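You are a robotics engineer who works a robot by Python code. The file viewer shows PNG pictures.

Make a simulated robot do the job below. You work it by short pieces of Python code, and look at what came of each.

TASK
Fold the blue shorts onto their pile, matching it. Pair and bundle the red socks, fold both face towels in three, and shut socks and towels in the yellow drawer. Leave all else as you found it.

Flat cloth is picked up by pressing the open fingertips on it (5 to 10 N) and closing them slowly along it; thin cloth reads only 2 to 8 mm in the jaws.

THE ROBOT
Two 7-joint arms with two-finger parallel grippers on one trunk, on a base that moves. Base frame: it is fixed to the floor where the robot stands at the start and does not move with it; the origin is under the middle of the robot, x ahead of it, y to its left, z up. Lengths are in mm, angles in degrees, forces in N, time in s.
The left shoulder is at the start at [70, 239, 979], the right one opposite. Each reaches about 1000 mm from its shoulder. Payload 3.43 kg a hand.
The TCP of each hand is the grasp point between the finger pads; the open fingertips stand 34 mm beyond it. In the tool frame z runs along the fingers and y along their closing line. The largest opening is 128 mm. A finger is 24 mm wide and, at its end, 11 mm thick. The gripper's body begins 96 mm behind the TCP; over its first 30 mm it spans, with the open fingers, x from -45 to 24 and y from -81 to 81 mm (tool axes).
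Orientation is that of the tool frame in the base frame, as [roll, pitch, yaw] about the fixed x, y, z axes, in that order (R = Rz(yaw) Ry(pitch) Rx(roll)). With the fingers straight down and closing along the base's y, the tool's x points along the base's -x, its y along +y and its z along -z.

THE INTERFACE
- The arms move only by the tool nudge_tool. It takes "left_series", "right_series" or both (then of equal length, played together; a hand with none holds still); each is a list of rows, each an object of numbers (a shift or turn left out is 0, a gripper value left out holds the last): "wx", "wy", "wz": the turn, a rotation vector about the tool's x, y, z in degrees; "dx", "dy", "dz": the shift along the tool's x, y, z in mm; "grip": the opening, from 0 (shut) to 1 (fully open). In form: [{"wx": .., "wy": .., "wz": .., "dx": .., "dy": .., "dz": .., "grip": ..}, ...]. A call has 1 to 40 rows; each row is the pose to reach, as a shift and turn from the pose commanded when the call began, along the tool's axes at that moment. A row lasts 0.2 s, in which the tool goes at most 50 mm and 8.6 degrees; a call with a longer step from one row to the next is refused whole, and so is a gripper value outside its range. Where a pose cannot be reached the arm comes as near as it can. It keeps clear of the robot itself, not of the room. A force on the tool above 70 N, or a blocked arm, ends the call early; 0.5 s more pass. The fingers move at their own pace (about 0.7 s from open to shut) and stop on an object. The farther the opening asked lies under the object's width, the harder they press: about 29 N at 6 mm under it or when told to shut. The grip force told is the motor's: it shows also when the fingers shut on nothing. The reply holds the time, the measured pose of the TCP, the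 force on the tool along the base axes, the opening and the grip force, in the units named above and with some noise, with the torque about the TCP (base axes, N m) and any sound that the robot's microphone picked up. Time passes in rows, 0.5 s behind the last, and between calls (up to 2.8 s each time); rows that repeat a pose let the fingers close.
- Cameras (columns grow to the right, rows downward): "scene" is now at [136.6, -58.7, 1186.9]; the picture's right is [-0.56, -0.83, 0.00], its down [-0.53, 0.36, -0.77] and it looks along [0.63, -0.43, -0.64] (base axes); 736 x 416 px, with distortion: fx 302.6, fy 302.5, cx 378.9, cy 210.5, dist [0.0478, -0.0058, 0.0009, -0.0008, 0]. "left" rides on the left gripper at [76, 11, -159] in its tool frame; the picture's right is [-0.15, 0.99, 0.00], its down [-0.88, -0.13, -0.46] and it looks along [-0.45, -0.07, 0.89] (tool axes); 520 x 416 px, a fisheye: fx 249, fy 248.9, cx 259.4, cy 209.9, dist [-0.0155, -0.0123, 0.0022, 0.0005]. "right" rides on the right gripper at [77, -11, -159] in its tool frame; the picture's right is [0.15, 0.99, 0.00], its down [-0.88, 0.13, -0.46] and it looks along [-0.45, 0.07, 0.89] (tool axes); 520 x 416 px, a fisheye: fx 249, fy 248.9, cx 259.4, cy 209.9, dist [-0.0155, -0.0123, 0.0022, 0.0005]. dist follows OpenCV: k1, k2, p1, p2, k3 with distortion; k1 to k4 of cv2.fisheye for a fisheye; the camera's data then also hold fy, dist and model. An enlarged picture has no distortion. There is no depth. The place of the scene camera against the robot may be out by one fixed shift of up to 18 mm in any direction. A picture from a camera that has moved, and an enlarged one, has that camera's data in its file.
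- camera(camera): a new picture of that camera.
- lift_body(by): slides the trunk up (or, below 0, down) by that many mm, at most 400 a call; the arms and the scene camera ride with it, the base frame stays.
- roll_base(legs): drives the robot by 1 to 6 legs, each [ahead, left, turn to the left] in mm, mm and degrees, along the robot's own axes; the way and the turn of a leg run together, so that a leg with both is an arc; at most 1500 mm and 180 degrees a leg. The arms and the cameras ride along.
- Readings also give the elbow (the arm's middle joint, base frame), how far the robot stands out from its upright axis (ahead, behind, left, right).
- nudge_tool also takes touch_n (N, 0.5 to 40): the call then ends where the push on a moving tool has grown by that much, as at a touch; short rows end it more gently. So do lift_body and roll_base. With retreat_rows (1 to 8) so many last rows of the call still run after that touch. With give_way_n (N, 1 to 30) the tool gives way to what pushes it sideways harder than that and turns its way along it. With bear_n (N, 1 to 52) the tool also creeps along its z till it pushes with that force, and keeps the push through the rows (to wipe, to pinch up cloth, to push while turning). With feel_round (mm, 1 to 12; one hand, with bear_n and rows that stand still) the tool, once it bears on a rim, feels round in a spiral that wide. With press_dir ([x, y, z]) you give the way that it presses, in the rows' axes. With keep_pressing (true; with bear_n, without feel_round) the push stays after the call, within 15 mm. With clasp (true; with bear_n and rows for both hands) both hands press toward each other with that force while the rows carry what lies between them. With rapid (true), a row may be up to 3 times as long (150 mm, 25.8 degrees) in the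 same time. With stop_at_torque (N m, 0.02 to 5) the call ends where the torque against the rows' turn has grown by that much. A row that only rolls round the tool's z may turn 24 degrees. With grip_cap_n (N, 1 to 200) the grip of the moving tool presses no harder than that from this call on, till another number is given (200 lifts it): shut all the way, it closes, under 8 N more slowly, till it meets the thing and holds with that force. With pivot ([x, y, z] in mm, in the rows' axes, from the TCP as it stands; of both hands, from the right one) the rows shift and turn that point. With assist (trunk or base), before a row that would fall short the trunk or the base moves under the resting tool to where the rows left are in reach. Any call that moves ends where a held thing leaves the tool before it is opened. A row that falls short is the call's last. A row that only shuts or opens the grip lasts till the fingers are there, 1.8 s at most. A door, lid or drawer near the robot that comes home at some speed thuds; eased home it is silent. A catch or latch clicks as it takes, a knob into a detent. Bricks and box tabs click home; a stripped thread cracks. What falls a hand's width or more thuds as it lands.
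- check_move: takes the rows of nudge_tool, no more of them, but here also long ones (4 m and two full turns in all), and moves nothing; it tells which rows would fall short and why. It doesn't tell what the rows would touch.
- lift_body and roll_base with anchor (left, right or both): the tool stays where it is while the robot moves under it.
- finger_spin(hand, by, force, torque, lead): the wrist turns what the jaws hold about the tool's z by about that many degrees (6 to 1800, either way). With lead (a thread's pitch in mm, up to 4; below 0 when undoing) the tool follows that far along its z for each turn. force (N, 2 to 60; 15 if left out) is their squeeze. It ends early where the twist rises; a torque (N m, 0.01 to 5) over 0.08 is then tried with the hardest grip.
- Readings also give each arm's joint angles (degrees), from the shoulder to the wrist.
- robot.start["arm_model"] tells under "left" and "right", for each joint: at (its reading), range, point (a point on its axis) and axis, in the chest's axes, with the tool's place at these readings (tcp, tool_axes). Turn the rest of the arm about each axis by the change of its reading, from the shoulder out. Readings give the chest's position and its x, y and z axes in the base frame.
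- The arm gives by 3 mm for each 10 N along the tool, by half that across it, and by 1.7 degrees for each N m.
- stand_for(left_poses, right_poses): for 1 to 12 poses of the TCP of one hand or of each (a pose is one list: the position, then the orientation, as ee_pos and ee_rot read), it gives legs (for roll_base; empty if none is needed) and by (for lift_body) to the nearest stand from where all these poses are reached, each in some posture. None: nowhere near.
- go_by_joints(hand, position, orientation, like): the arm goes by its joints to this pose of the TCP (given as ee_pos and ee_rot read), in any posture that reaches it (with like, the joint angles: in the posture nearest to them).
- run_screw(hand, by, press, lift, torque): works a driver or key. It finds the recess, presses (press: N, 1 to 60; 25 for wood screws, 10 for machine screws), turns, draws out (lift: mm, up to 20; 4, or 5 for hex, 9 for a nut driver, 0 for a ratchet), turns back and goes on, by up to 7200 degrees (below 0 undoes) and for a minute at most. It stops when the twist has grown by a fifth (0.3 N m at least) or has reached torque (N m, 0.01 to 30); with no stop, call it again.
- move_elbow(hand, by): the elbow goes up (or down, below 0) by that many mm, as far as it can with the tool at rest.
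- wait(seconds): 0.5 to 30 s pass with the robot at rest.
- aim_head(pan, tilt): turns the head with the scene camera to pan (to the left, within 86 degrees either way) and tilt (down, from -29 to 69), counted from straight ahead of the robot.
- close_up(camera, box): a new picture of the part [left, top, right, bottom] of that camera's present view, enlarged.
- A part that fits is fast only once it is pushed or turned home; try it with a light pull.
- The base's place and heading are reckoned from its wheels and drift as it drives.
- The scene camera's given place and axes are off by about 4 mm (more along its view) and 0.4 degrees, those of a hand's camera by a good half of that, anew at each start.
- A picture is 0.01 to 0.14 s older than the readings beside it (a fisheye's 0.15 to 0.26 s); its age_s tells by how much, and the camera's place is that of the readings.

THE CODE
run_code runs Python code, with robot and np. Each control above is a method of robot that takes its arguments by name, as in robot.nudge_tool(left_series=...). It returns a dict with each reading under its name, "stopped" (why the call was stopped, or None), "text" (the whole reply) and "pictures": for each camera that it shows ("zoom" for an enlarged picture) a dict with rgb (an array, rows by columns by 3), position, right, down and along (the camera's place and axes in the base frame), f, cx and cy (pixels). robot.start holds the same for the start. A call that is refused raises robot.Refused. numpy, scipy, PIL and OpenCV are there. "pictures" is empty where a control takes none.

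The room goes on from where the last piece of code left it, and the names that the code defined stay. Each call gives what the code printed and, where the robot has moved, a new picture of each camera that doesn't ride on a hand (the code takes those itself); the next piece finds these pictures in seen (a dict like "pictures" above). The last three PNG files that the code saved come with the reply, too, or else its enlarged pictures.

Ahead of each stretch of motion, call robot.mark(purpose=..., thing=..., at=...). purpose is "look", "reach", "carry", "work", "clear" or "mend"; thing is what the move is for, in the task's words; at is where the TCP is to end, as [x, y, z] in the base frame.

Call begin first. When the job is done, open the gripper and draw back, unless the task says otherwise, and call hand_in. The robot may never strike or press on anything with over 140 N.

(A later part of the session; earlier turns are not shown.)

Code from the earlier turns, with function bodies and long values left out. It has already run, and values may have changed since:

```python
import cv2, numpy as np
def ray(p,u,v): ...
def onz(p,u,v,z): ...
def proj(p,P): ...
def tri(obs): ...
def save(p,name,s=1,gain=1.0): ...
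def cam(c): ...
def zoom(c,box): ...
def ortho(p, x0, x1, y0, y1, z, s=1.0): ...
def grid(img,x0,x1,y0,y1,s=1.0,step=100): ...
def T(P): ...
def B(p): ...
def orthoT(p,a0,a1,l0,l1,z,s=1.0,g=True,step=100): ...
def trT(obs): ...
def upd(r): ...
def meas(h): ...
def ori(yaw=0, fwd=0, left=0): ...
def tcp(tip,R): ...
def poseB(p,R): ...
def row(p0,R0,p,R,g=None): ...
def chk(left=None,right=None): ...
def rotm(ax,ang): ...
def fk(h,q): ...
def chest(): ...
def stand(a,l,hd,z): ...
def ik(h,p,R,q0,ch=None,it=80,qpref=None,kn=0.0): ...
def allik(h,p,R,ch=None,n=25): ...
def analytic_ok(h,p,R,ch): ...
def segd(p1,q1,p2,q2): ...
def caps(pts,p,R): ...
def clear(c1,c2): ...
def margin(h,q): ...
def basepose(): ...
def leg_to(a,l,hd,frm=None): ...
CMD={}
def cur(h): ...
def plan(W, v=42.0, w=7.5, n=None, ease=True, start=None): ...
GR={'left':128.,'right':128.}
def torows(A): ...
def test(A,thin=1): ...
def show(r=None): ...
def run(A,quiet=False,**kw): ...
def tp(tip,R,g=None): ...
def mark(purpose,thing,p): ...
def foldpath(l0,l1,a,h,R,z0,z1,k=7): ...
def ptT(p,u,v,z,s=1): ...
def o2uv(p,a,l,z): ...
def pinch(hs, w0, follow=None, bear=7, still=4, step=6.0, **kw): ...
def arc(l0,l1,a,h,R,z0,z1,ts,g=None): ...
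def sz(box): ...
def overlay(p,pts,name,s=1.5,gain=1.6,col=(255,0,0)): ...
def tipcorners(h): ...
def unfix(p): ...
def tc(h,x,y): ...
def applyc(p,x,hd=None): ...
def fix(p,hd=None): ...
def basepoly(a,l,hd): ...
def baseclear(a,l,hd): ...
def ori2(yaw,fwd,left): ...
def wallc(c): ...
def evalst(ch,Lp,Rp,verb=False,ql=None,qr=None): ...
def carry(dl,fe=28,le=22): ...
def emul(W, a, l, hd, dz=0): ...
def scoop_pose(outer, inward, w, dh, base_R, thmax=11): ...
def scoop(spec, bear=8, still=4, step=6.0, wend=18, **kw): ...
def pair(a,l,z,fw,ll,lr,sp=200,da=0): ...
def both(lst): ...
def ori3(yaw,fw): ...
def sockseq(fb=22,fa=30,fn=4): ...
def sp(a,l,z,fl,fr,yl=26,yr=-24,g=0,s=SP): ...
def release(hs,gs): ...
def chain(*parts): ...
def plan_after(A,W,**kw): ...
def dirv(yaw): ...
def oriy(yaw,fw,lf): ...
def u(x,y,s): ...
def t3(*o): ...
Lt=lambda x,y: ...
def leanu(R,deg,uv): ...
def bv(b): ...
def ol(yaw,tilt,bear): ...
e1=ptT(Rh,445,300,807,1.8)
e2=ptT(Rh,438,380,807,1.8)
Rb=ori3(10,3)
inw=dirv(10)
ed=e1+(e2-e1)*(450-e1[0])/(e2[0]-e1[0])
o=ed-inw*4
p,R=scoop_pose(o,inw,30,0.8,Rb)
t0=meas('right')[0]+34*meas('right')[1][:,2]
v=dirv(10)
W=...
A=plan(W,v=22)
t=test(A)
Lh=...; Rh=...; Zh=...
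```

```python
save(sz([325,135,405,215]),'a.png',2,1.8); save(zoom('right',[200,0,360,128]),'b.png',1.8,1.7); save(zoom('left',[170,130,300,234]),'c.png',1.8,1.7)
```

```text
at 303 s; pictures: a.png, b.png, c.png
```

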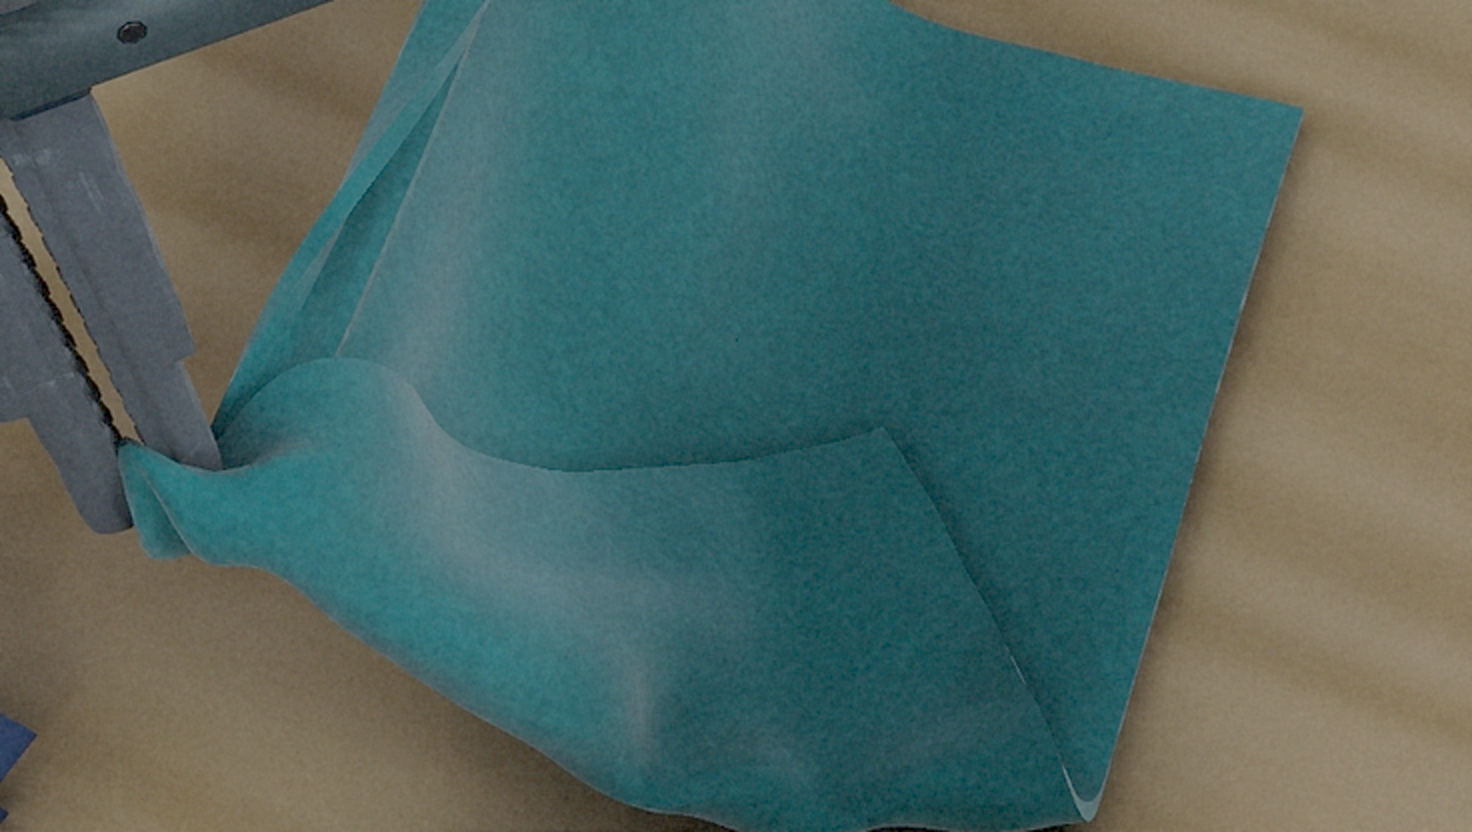

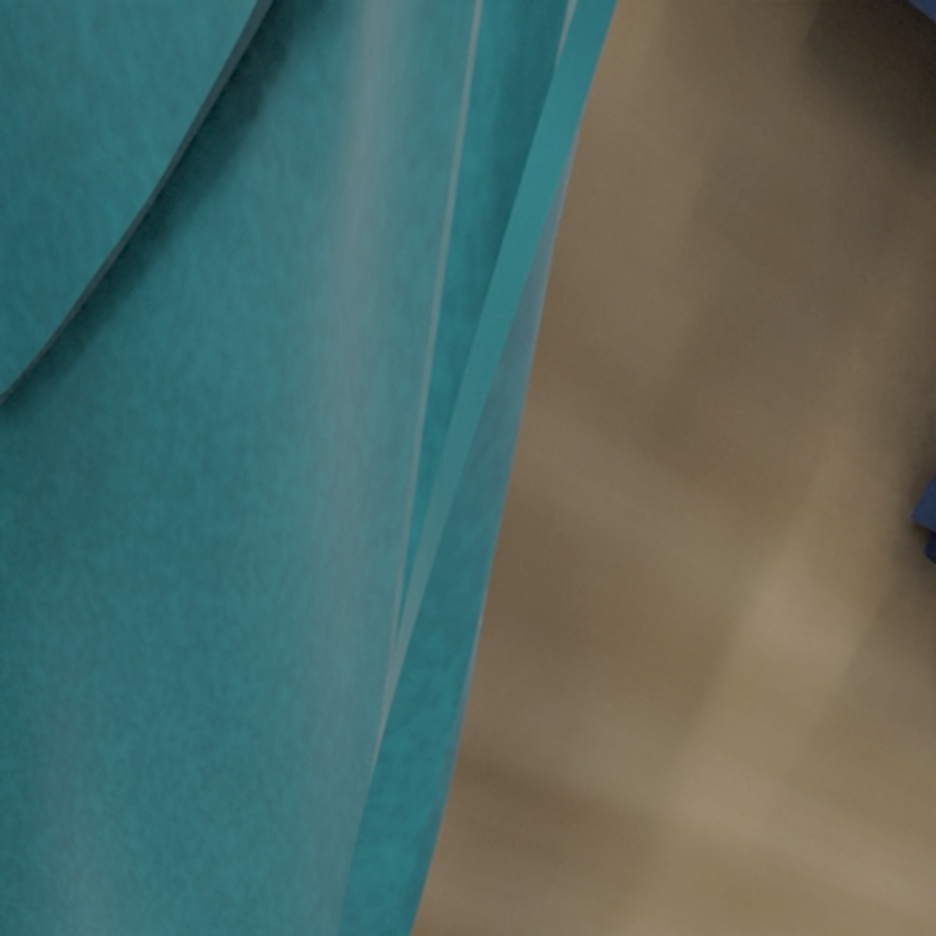

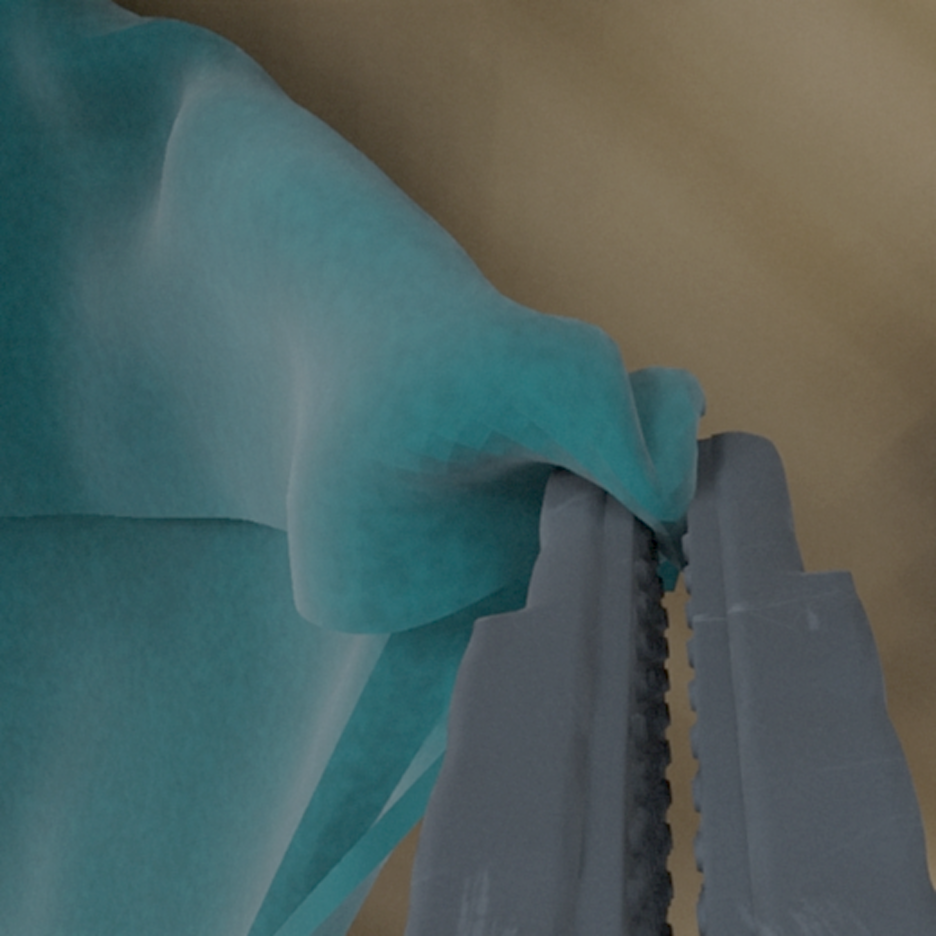

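```python
print('FR',ptT(Rh,182,315,803,1.8),ptT(Lh,176,358,803,1.6),'NRcorner',ptT(Rh,283,111,806,1.8),ptT(Lh,254,299,806,1.6),'fold R',ptT(Lh,215,179,806,1.6))
print('shorts',[ptT(Lh,x,y,z,1.6) for x,y,z in [(487,262,805),(493,290,825),(523,388,815),(518,403,850)]])
print('ear',t3((Rh,394,378,1.8),(Zh,407,132,1.5)))
save(orthoT(Lh,100,620,-700,-200,806,1.8,step=50),'a.png'); save(orthoT(Rh,100,620,-700,-200,806,1.8,step=50),'b.png')
```

```text
FR [ 531.9 -556.1  803. ] [ 526.2 -554.5  803. ] NRcorner [ 383.2 -506.6  806. ] [ 382.1 -505.8  806. ] fold R [ 304.9 -595.5  806. ]
shorts [array([ 217.4, -369.5,  805. ]), array([ 226.6, -356.2,  825. ]), array([ 281.9, -256.4,  815. ]), array([ 280.1, -272.5,  850. ])]
ear (array([ 484.5, -419.9,  909.5]), [0.3, 0.3])
at 303 s; pictures: a.png, b.png
```

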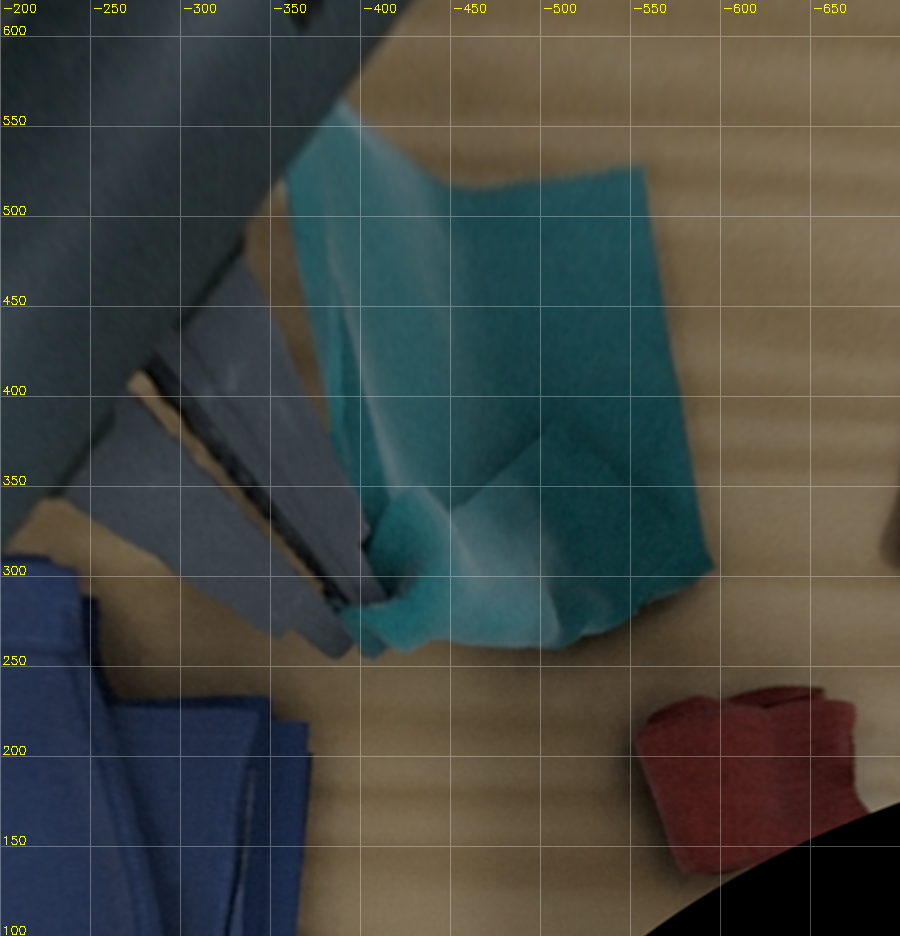

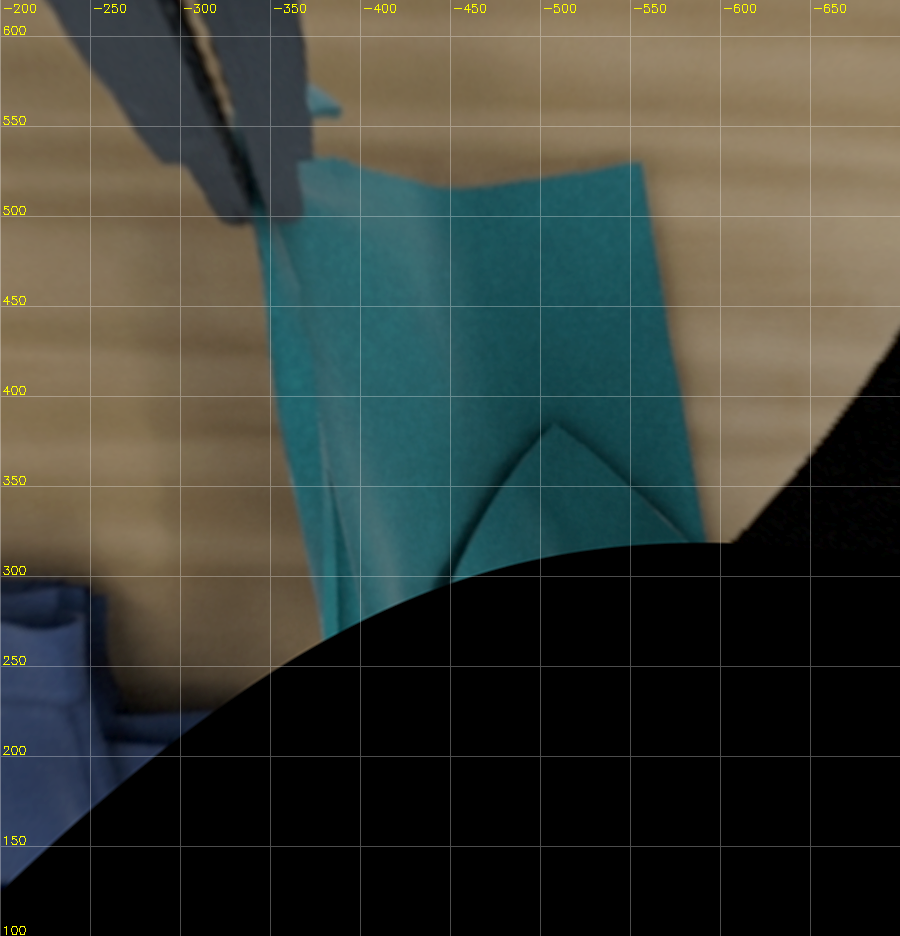

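```python
CMD.clear(); v=dirv(10)
W={'left':[tp([238,-402,908],ol(48,7,0),0),tp([240,-386,892],ol(48,9,0),0),tp([240,-380,880],ol(48,10,0),0)],
   'right':[tp([440,-358,886],oriy(10,11,20),0),tp([431,-331,842],oriy(10,12,24),0),tp([427,-320,816],oriy(10,12,25),0)]}
A=plan(W,v=22)
pe,Re,_=A['right'][-1]
A1={'left':[A['left'][-1]]*5,'right':[(pe,Re,14),(pe+[0,0,1],Re,24),(pe+v*10+[0,0,1],Re,None),(pe+v*24+[0,0,1],Re,None),(pe+v*32+[0,0,8],Re,None)]}
t=test(chain(A,A1)); print(len(A['right']),t,np.array(evalst(chest(),W['left']+W['left'][-1:],W['right']+A1['right'][-1:],True)))
```

```text
[ 72.  40. -73. 122.  75. -98. 102.] 0 [ 87.   6. -97.  72. -99.  60. -97.] 0 10 68 [ -12. -150. 1113.] [ 378. -791. 1183.]
[ 68.  42. -70. 122.  71. -97.  99.] 0 [  82.    4.  -98.   69. -104.   54.  -95.] 0 10 64 [ -31. -146. 1094.] [ 368. -778. 1148.]
[ 65.  43. -69. 122.  69. -96.  97.] 0 [  79.    2.  -98.   67. -106.   51.  -96.] 0 17 63 [ -41. -145. 1081.] [ 360. -769. 1129.]
[ 65.  43. -69. 122.  69. -96.  97.] 0 [  80.   -3.  -98.   60. -103.   51.  -98.] 0 12 63 [ -41. -145. 1081.] [ 344. -737. 1134.]
8 every row is in reach [ 0.   9.8 17.4 63.2]
at 303 s; pictures: scene
```

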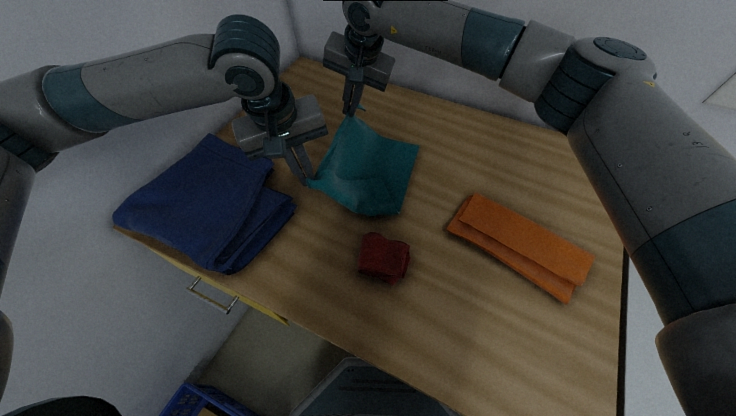

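```python
W={'left':[tp([242,-402,908],ol(48,11,0),0),tp([243,-386,892],ol(48,15,0),0),tp([243,-380,880],ol(48,17,0),0)],
   'right':[tp([438,-358,886],oriy(10,9,20),0),tp([428,-331,842],oriy(10,9,24),0),tp([424,-320,816],oriy(10,9,25),0)]}
A=plan(W,v=22)
pe,Re,_=A['right'][-1]
A1={'left':[A['left'][-1]]*5,'right':[(pe,Re,14),(pe+[0,0,1],Re,24),(pe+v*10+[0,0,1],Re,None),(pe+v*24+[0,0,1],Re,None),(pe+v*32+[0,0,8],Re,None)]}
A2=plan_after(chain(A,A1),{'left':[A['left'][-1]]*2,'right':[tp([432,-310,862],oriy(5,7,22),28),tp([440,-400,880],oriy(-15,3,14),30)]},v=32)
AA=chain(A,A1,A2); t=test(AA); print(len(AA['right']),t,np.array(evalst(chest(),W['left']+W['left'][-1:],W['right']+A1['right'][-1:])))
if t.startswith('every'):
    mark('mend','teal face towel',pe); run(AA)
    Lh=cam('left');Rh=cam('right'); Zh=sz([280,70,500,260])
    save(Lh,'a.png',1.6,1.6); save(Rh,'b.png',1.8,1.6); save(Zh,'c.png',1.5,1.7)
```

```text
20 every row is in reach [ 0.  20.7 16.9 60.3]
t 312.8 stopped: None left joints allow a turn about the tool's z of: [290.0, -80.0] right joints allow a turn about the tool's z of: [270.0, -100.0]
  left tip [ 240.3 -381.9  878.2] z [ 28.   0. -96.] y [-71.  67. -20.] F [-0.1 -0.5  0.3] w 4.2 29.5 q [ 67.  47. -74. 128.  64. -89. 101.] elb [ -61. -135. 1096.]
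  right tip [ 445.3 -400.5  879.5] z [ 13.  22. -97.] y [25. 94. 25.] F [ 0.5 -0.4 -0.1] w 28.1 0.0 q [  78.    6.  -81.   73. -111.   80.  -75.] elb [ 372. -801. 1129.]
at 313 s; pictures: scene, a.png, b.png, c.png
```

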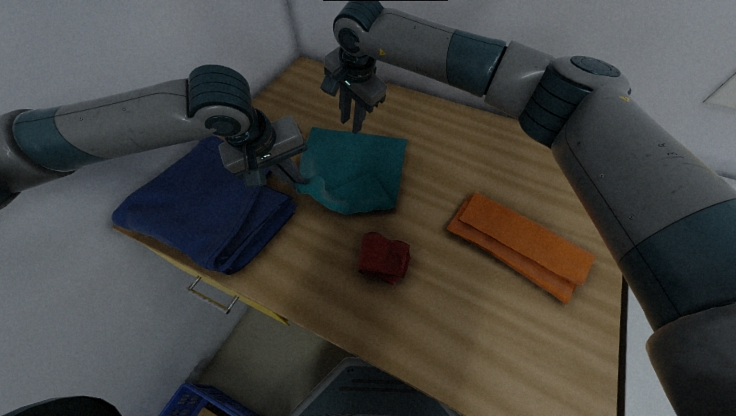

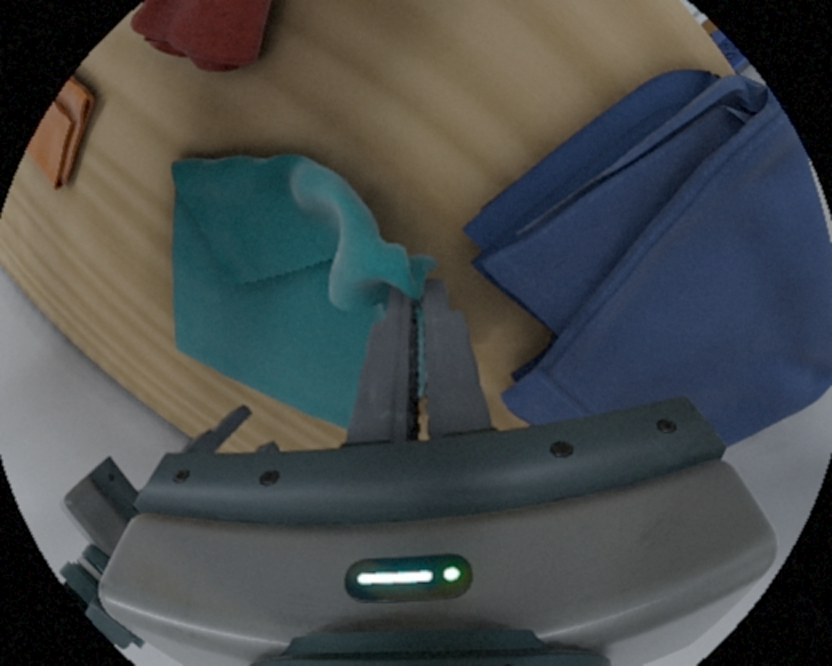

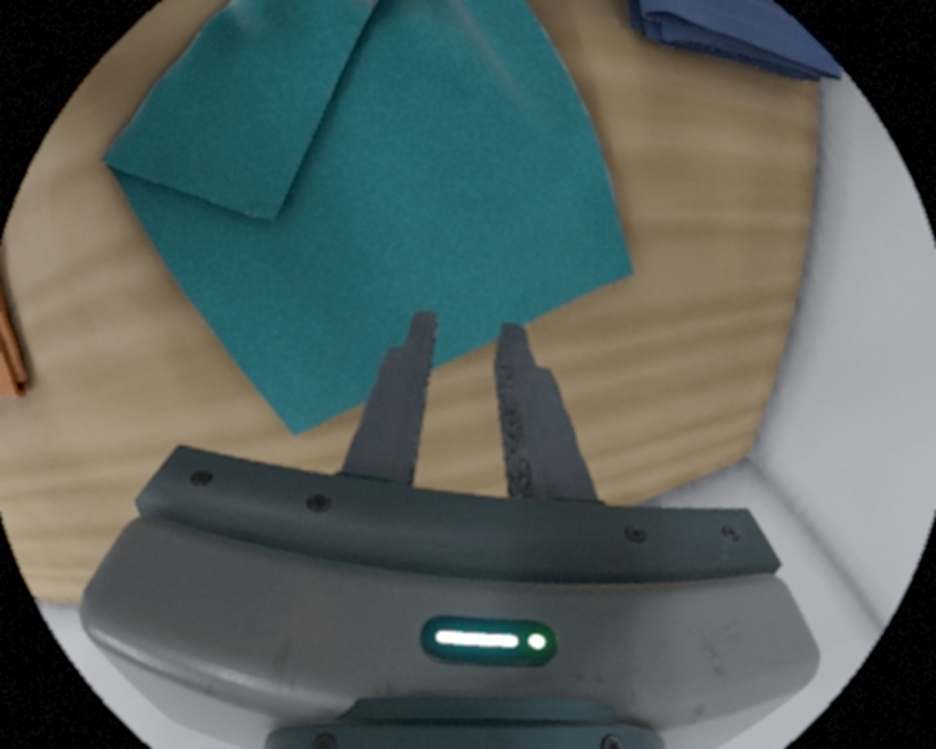

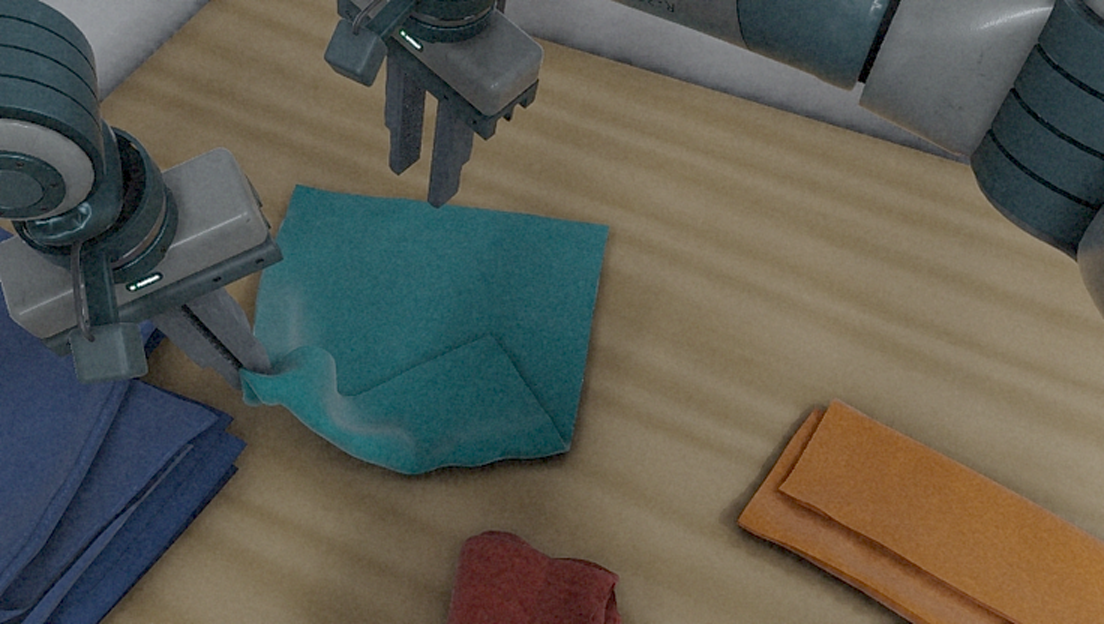

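```python
FRt=ptT(Rh,296,434,803,1.8); FLt=ptT(Rh,633,273,803,1.8); NR=ptT(Rh,275,219,806,1.8); fr=ptT(Rh,105,162,806,1.8); hm=ptT(Rh,345,65,808,1.8)
print(FRt,FLt,NR,fr,hm,np.linalg.norm(FRt-FLt),np.linalg.norm(FRt-fr),np.linalg.norm(NR-fr))
print(ptT(Lh,177,348,803,1.6),ptT(Lh,233,284,806,1.6),ptT(Lh,172,162,806,1.6))
save(orthoT(Rh,200,600,-640,-220,805,2.2,step=50),'a.png')
```

```text
[ 536.2 -517.8  803. ] [ 464.4 -259.7  803. ] [ 386.  -485.3  806. ] [ 316.7 -581.9  806. ] [ 309.1 -432.5  808. ] 267.88857276510373 228.68794017841398 118.85555670727166
[ 535.5 -518.1  803. ] [ 387.3 -485.9  806. ] [ 318.5 -584.8  806. ]
at 313 s; pictures: a.png
```

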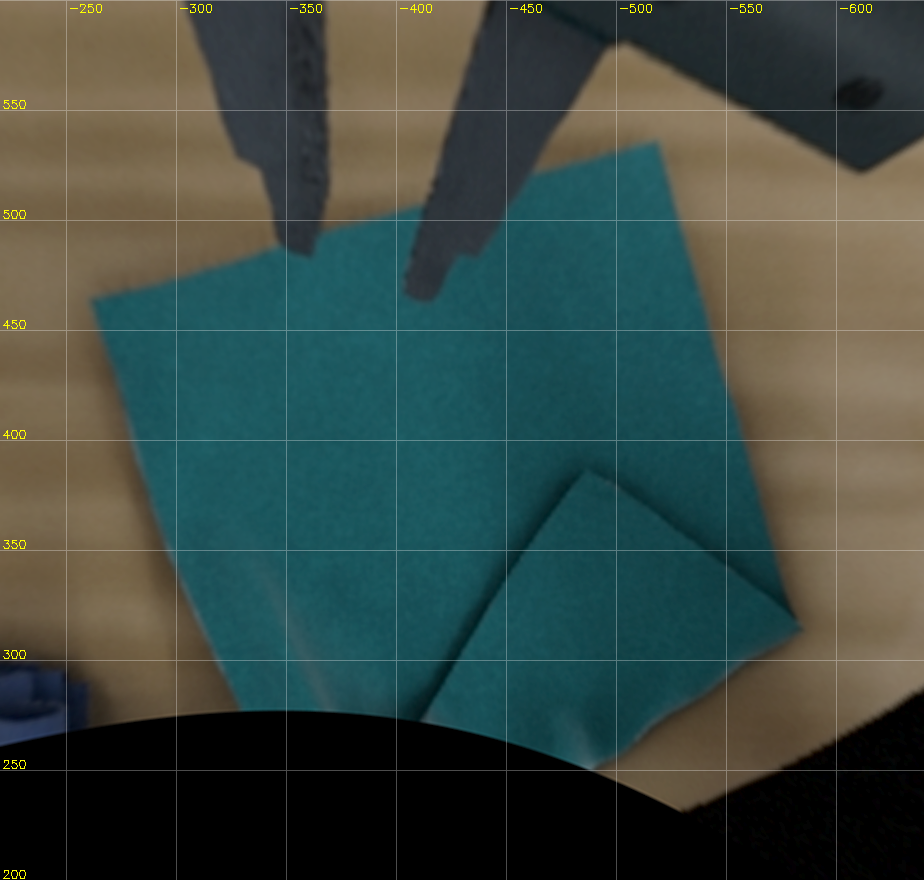

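```python
Rb=ori3(-35.5,-20); inw=bv(234.5)
o=NR+18*bv(145)-4.5*inw; o[2]=815
p,R=scoop_pose(o,inw,30,0.8,Rb)
A=plan({'right':[(p+[8,12,34],ol(-32,19,135),30),(p,R,30)]},v=26); t=test(A); print(len(A['right']),t,np.array(evalst(chest(),[cur('left')]*2,[A['right'][2],A['right'][-1]],True)))
if t.startswith('every'):
    mark('reach','teal face towel',p); run(A)
    Rh=zoom('right',[190,120,330,232]); save(Rh,'a.png',1.4,1.6); save(sz([330,130,420,200]),'b.png',1.4,1.7)
```

```text
[ 61.  45. -66. 127.  62. -93.  98.] 0 [ 86.  11. -95.  77. -88.  70. -68.] 0 58 60 [ -64. -142. 1064.] [ 391. -831. 1178.]
[ 61.  45. -65. 127.  62. -94.  98.] 0 [ 79.  15. -94.  77. -80.  72. -62.] 0 71 60 [ -64. -142. 1062.] [ 393. -860. 1130.]
8 every row is in reach [ 0.  58.4 16.8 59.7]
t 314.8 stopped: None right joints allow a turn about the tool's z of: [240.0, -110.0]
  left tip [ 240.3 -381.9  878.1] z [ 28.   0. -96.] y [-71.  67. -20.] F [-0.1 -0.3  0.5] w 4.2 29.0 q [ 67.  47. -74. 128.  64. -89. 101.] elb [ -61. -135. 1097.]
  right tip [ 370.9 -483.5  813.5] z [-28.  18. -94.] y [58. 81. -2.] F [ 0.  -2.4 -0.3] w 28.1 0.0 q [ 68.  14. -74.  77. -96.  85. -61.] elb [ 372. -867. 1060.]
at 315 s; pictures: scene, a.png, b.png
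```

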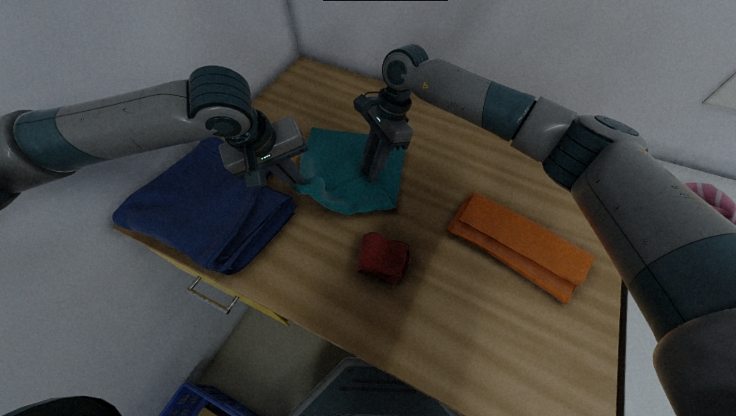

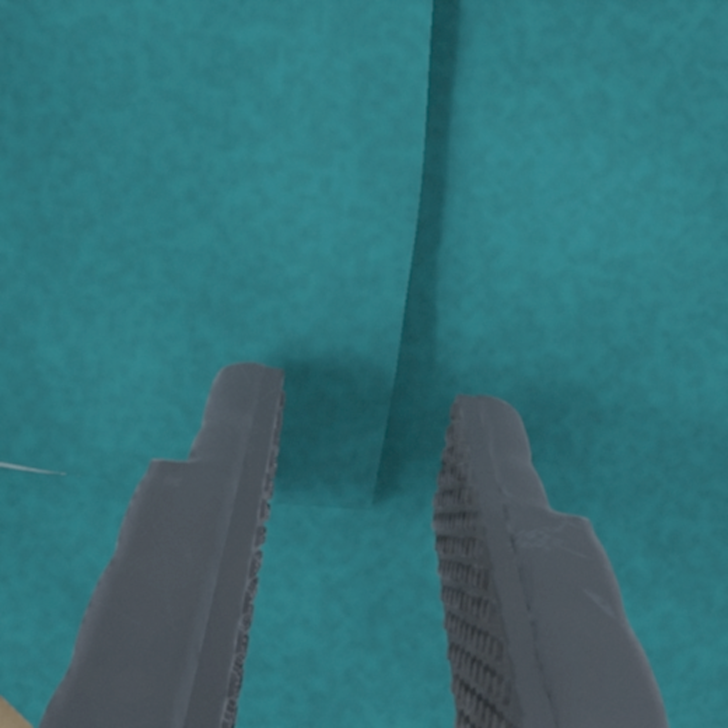

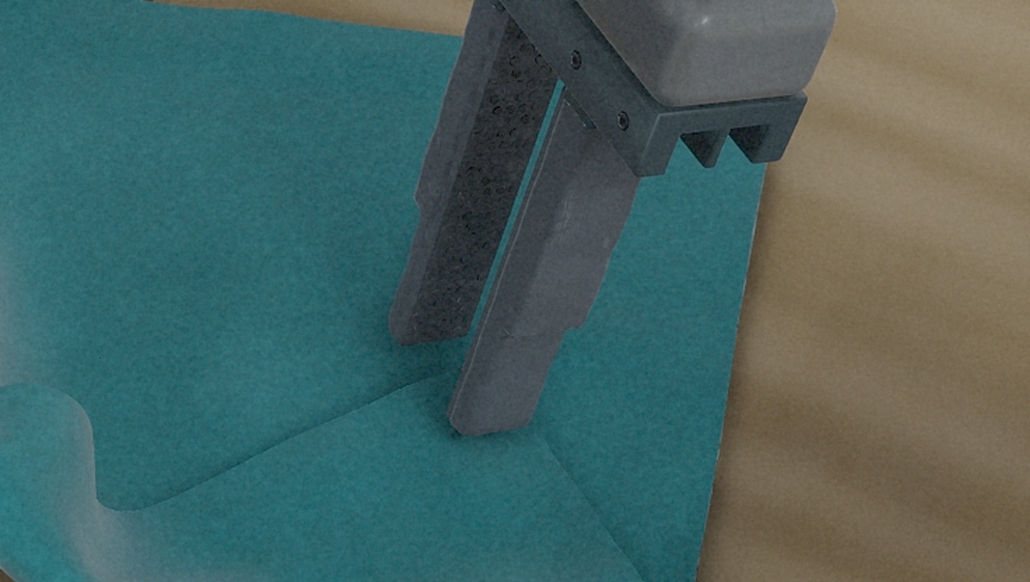

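```python
p,R=cur('right'); GR['right']=28
sh=inw*3.5+bv(145)*3
p1,R1=scoop_pose([0,0,0],inw,28,0.8,Rb); o=p+sh-p1
rows=[(p+sh*0.6,R,None),(p+sh,R,None),(p+sh,R,None)]
for w in (23,18,13):
    q,Rq=scoop_pose(o+inw*(28-w),inw,w,0.8,Rb); rows.append((q,Rq,float(w)))
rows+=[(q+inw*2,Rq,0)]*4
r=run({'right':rows},bear_n=5)
save(zoom('right',[190,120,330,232]),'a.png',1.4,1.6); save(sz([330,130,420,200]),'b.png',1.4,1.7)
```

```text
t 316.9 stopped: None right joints allow a turn about the tool's z of: [230.0, -110.0]
  left tip [ 240.2 -382.   878.1] z [ 28.   0. -96.] y [-71.  67. -20.] F [-0.1  0.2  0.2] w 4.2 28.9 q [ 67.  47. -74. 128.  64. -89. 101.] elb [ -61. -135. 1097.]
  right tip [ 359.9 -490.5  808.9] z [-29.  16. -94.] y [59. 81. -5.] F [ 1.1 -0.   3.7] w 3.1 7.2 q [ 67.  14. -75.  78. -96.  86. -60.] elb [ 371. -868. 1056.]
at 317 s; pictures: scene, a.png, b.png
```

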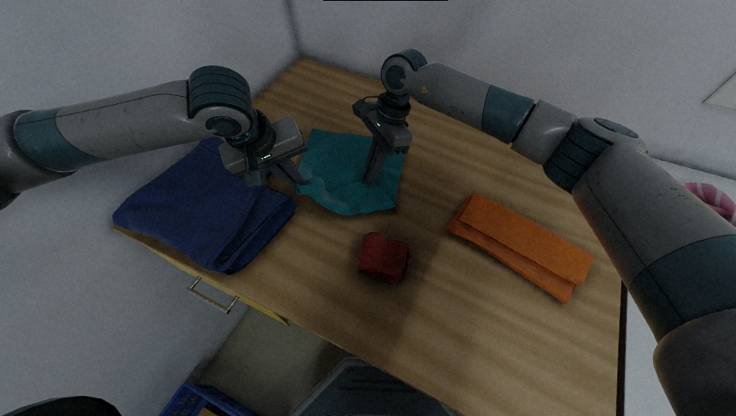

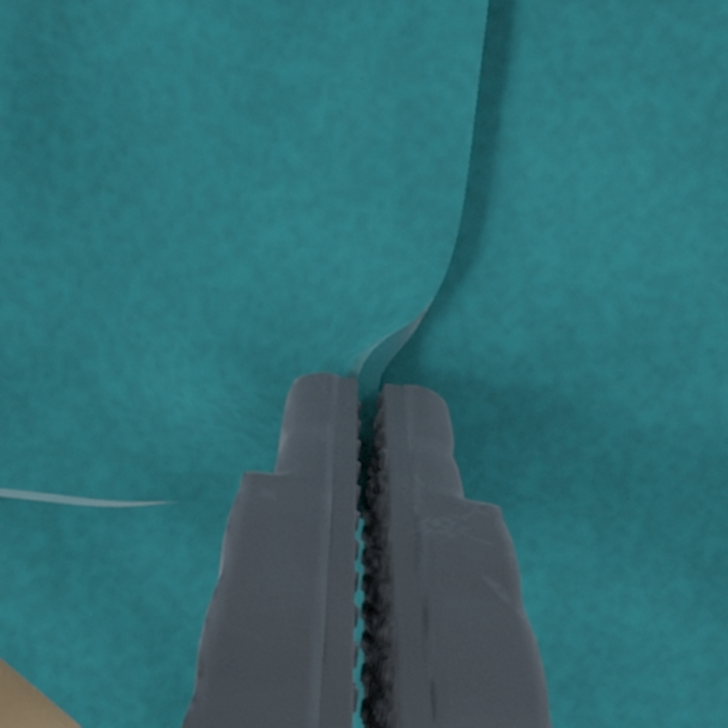

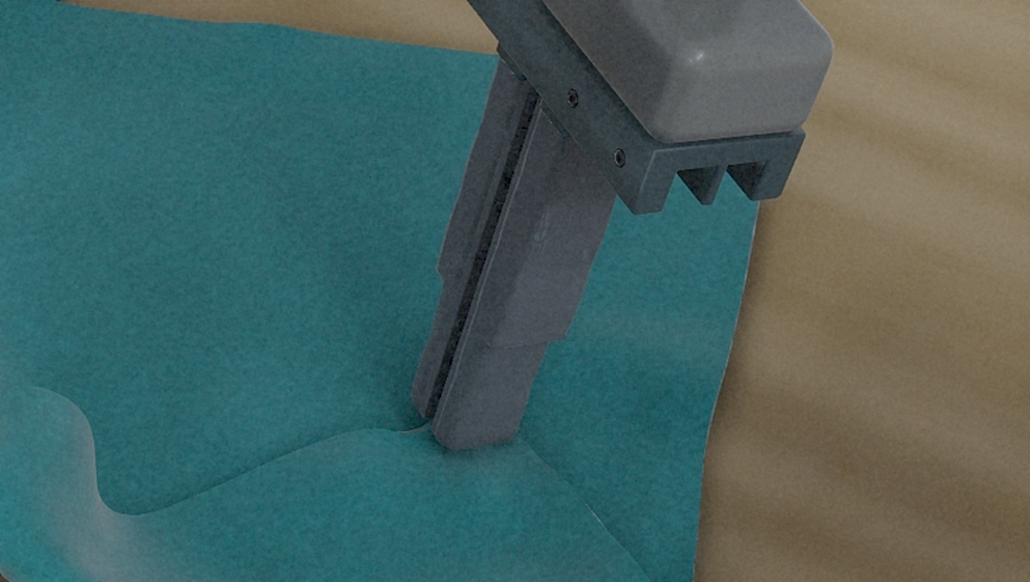

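```python
GR['right']=0; uT=-bv(15.8); vT=bv(105.8); F0=np.array([536,-518,0.])
def st_(s,t,z): return np.r_[(F0+uT*s+vT*t)[:2],z]
W={'left':[tp(st_(232,222,868),ol(50,20,15),0),tp(st_(195,226,856),ol(53,24,30),0),tp(st_(160,227,838),ol(55,28,40),0),tp(st_(141,227,819),ol(56,30,45),0)],
   'right':[tp(st_(178,48,836),ol(-48,18,135),0),tp(st_(172,22,850),ol(-62,17,130),0),tp(st_(155,19,834),ol(-71,17,125),0),tp(st_(142,18,814),ol(-74,18,120),0)]}
for a,b in zip(W['left'],W['right']): print(a[0]+34*a[1][:,2],b[0]+34*b[1][:,2],np.linalg.norm((a[0]+34*a[1][:,2])-(b[0]+34*b[1][:,2])))
A=plan(W,v=22); t=test(A); print(len(A['left']),t,np.array(evalst(chest(),W['left'],W['right'])))
if t.startswith('every'):
    mark('work','teal face towel',W['right'][-1][0]); run(A)
    Lh=cam('left');Rh=cam('right'); Zh=sz([280,90,450,240])
    save(Lh,'a.png',1.6,1.6); save(Rh,'b.png',1.8,1.6); save(Zh,'c.png',1.5,1.7)
```

```text
[ 252.3 -367.6  868. ] [ 351.7 -520.3  836. ] 184.9756740763498
[ 286.8 -353.6  856. ] [ 364.5 -543.7  850. ] 205.38013535880248
[ 320.2 -343.1  838. ] [ 381.7 -541.9  834. ] 208.09853435332013
[ 338.5 -338.   819. ] [ 394.5 -539.3  814. ] 209.06219170380857
9 every row is in reach [ 0.  75.4  7.8 70.4]
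t 319.9 stopped: None left joints allow a turn about the tool's z of: [310.0, -140.0] right joints allow a turn about the tool's z of: [210.0, -150.0]
  left tip [ 335.7 -340.3  816.3] z [ 35.  35. -87.] y [-81.  58.  -9.] F [-0.5 -1.1  2. ] w 4.2 29.0 q [ 65.  34. -83. 113.  39. -95. 107.] elb [  11. -187. 1059.]
  right tip [ 394.1 -540.2  811.1] z [-16.  26. -95.] y [96. 29. -8.] F [ 0.1 -1.5  0.6] w 2.9 7.5 q [  64.   24.  -72.   91. -103.   82.  -20.] elb [ 377. -946. 1046.]
at 320 s; pictures: scene, a.png, b.png, c.png
```

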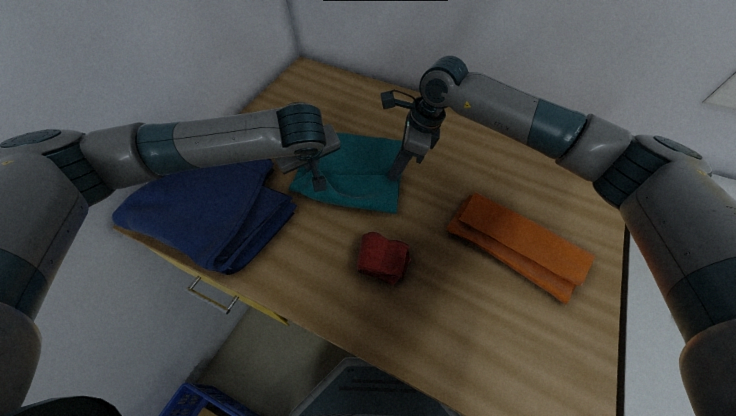

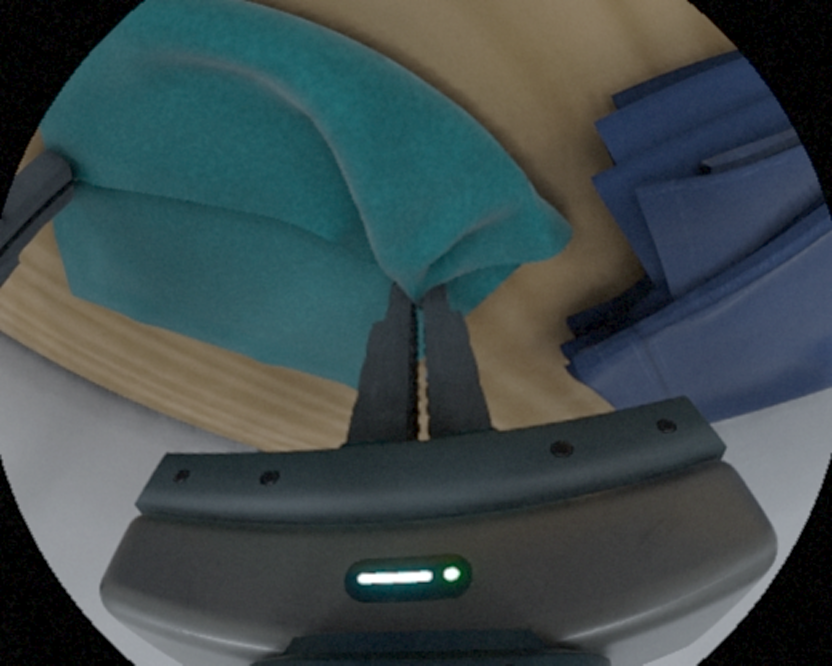

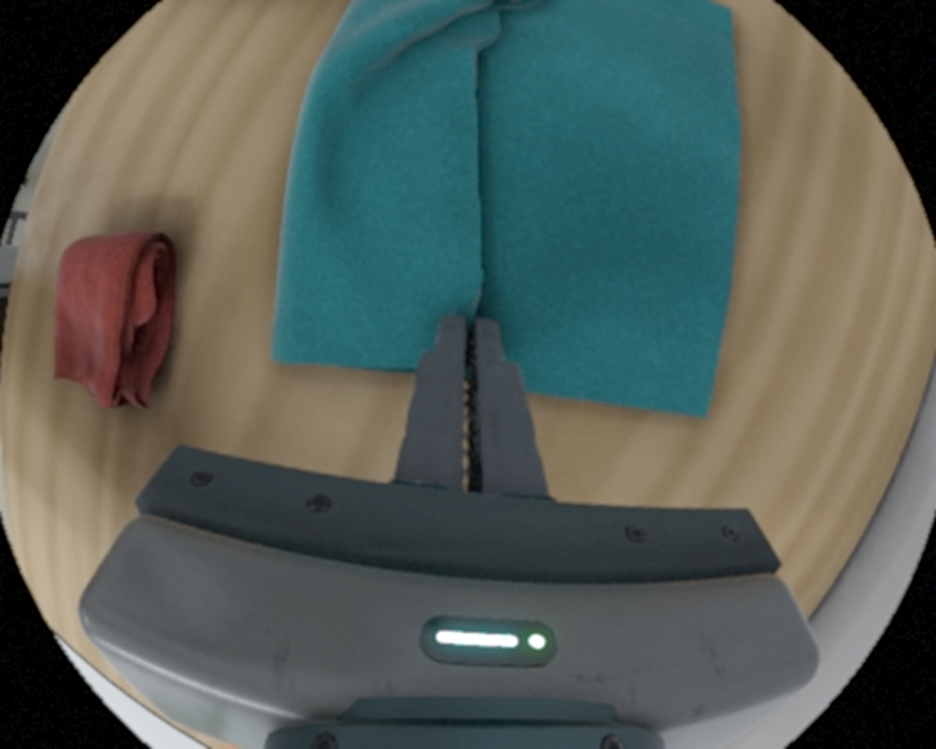

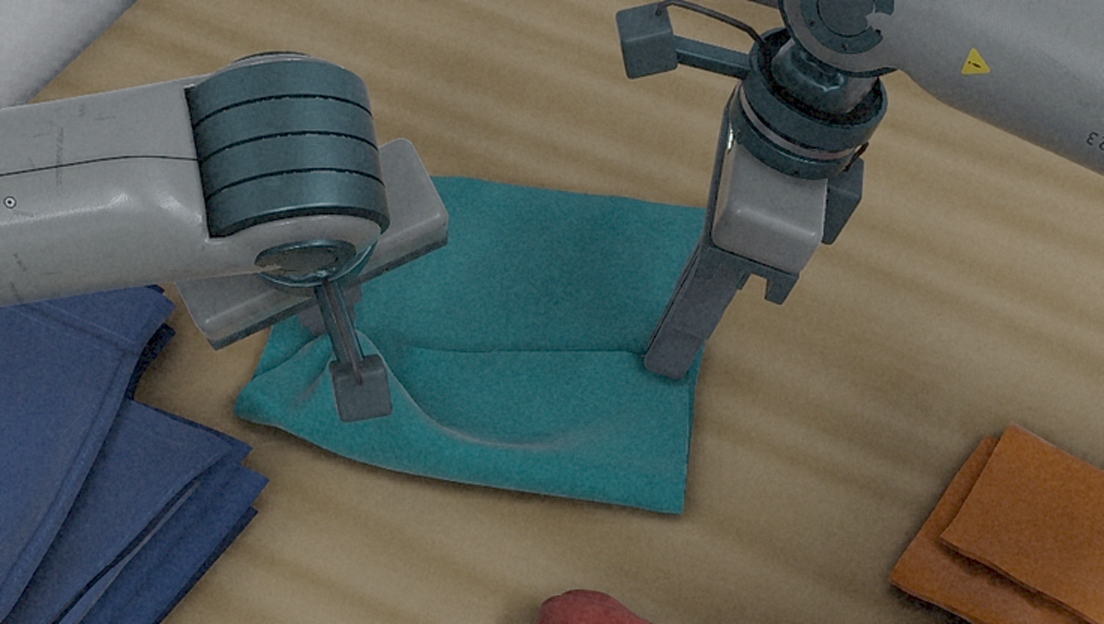

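```python
def stq(P): d=np.array(P)-F0; return np.round([d@uT,d@vT,P[2]],1)
print('FR',stq(ptT(Rh,706,416,803,1.8)),'FL',stq(ptT(Rh,731,8,803,1.8)),'foldR',stq(ptT(Rh,273,361,806,1.8)),'fold mid',stq(ptT(Rh,290,170,810,1.8)),'hem',stq(ptT(Rh,483,270,807,1.8)),stq(ptT(Rh,478,60,807,1.8)))
print('foldL',stq(t3((Lh,571,235,1.6),(Zh,237,407,1.5))[0]),stq(ptT(Lh,500,150,808,1.6)),stq(ptT(Lh,400,65,808,1.6)),stq(ptT(Lh,250,5,808,1.6)),'left edge',stq(ptT(Lh,465,312,803,1.6)),stq(ptT(Lh,520,267,803,1.6)))
print('ridge',stq(ptT(Lh,315,120,825,1.6)))
save(orthoT(Zh,200,600,-640,-220,808,2.2,step=50),'a.png'); save(zoom('left',[200,90,380,234]),'b.png',1.8,1.7)
```

```text
FR [  7.7  -2.4 803. ] FL [  6.7 266.7 803. ] foldR [239.4  -9.2 806. ] fold mid [243.8  89.9 810. ] hem [139.3  50.  807. ] [158.8 162.4 807. ]
foldL [224.8 256.6 822.1] [234.5 210.3 808. ] [244.4 159.8 808. ] [244.8 102.  808. ] left edge [135.2 266.5 803. ] [183.8 267.1 803. ]
ridge [219.1 143.  825. ]
at 320 s; pictures: a.png, b.png
```

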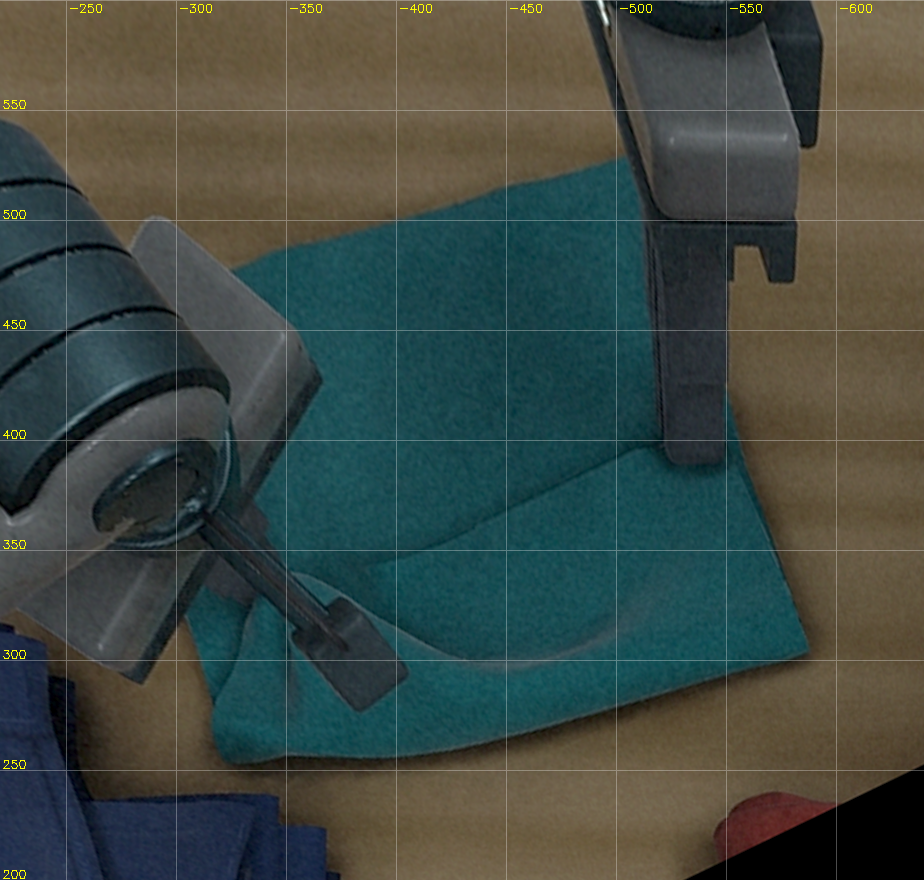

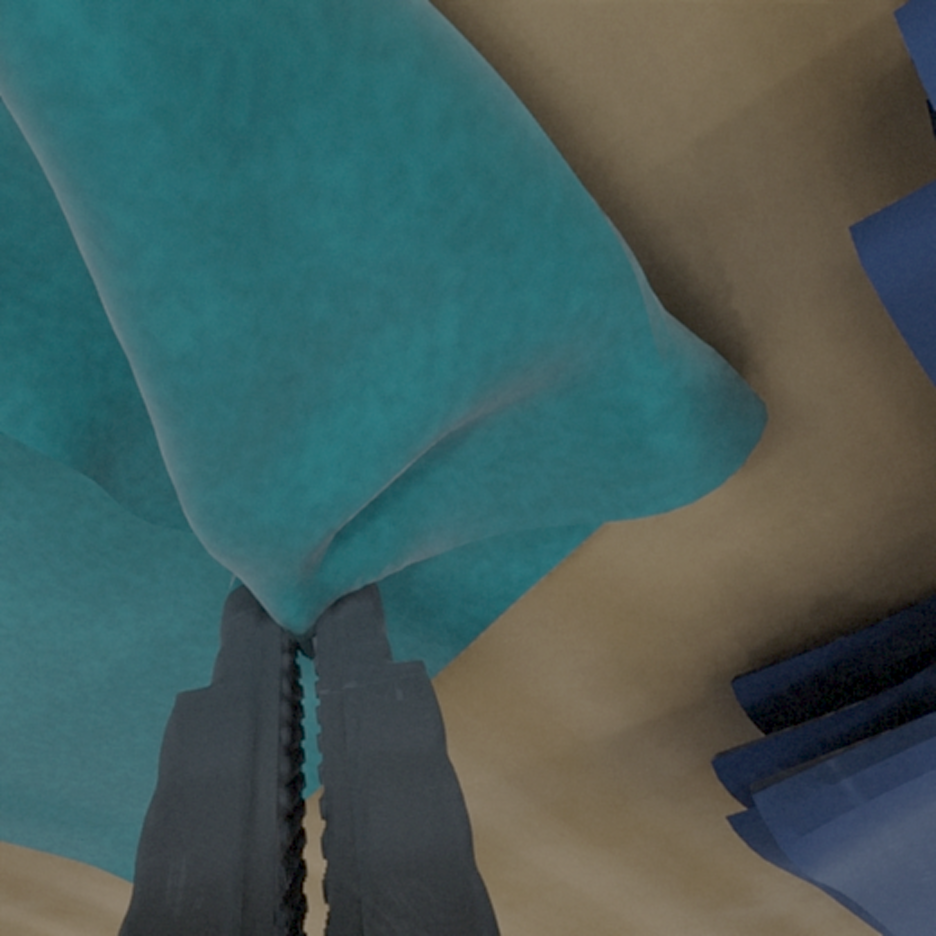

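```python
W={'left':[tp(st_(130,232,826),ol(58,30,45),0),tp(st_(117,235,821),ol(60,30,45),0)],'right':[tp(st_(139,17,816),ol(-74,18,120),0),tp(st_(135,17,815),ol(-74,18,120),0)]}
A=plan(W,v=14); t=test(A); print(len(A['left']),t)
if t.startswith('every'):
    run(A)
    Lh=cam('left');Rh=cam('right'); Zh=sz([280,90,450,240])
    save(Lh,'a.png',1.6,1.6); save(Rh,'b.png',1.8,1.6); save(Zh,'c.png',1.5,1.7)
```

```text
5 every row is in reach
t 321.3 stopped: None left joints allow a turn about the tool's z of: [310.0, -140.0] right joints allow a turn about the tool's z of: [200.0, -150.0]
  left tip [ 356.  -326.   817.6] z [ 34.  35. -87.] y [-84.  53. -12.] F [-0.6 -0.6  1.3] w 4.2 28.9 q [ 66.  34. -82. 108.  40. -93. 108.] elb [  15. -189. 1062.]
  right tip [ 400.9 -538.7  812.5] z [-16.  26. -95.] y [96. 29. -8.] F [-0.7 -2.2 -0.5] w 2.9 7.1 q [  65.   24.  -72.   90. -103.   82.  -21.] elb [ 378. -944. 1049.]
at 321 s; pictures: scene, a.png, b.png, c.png
```

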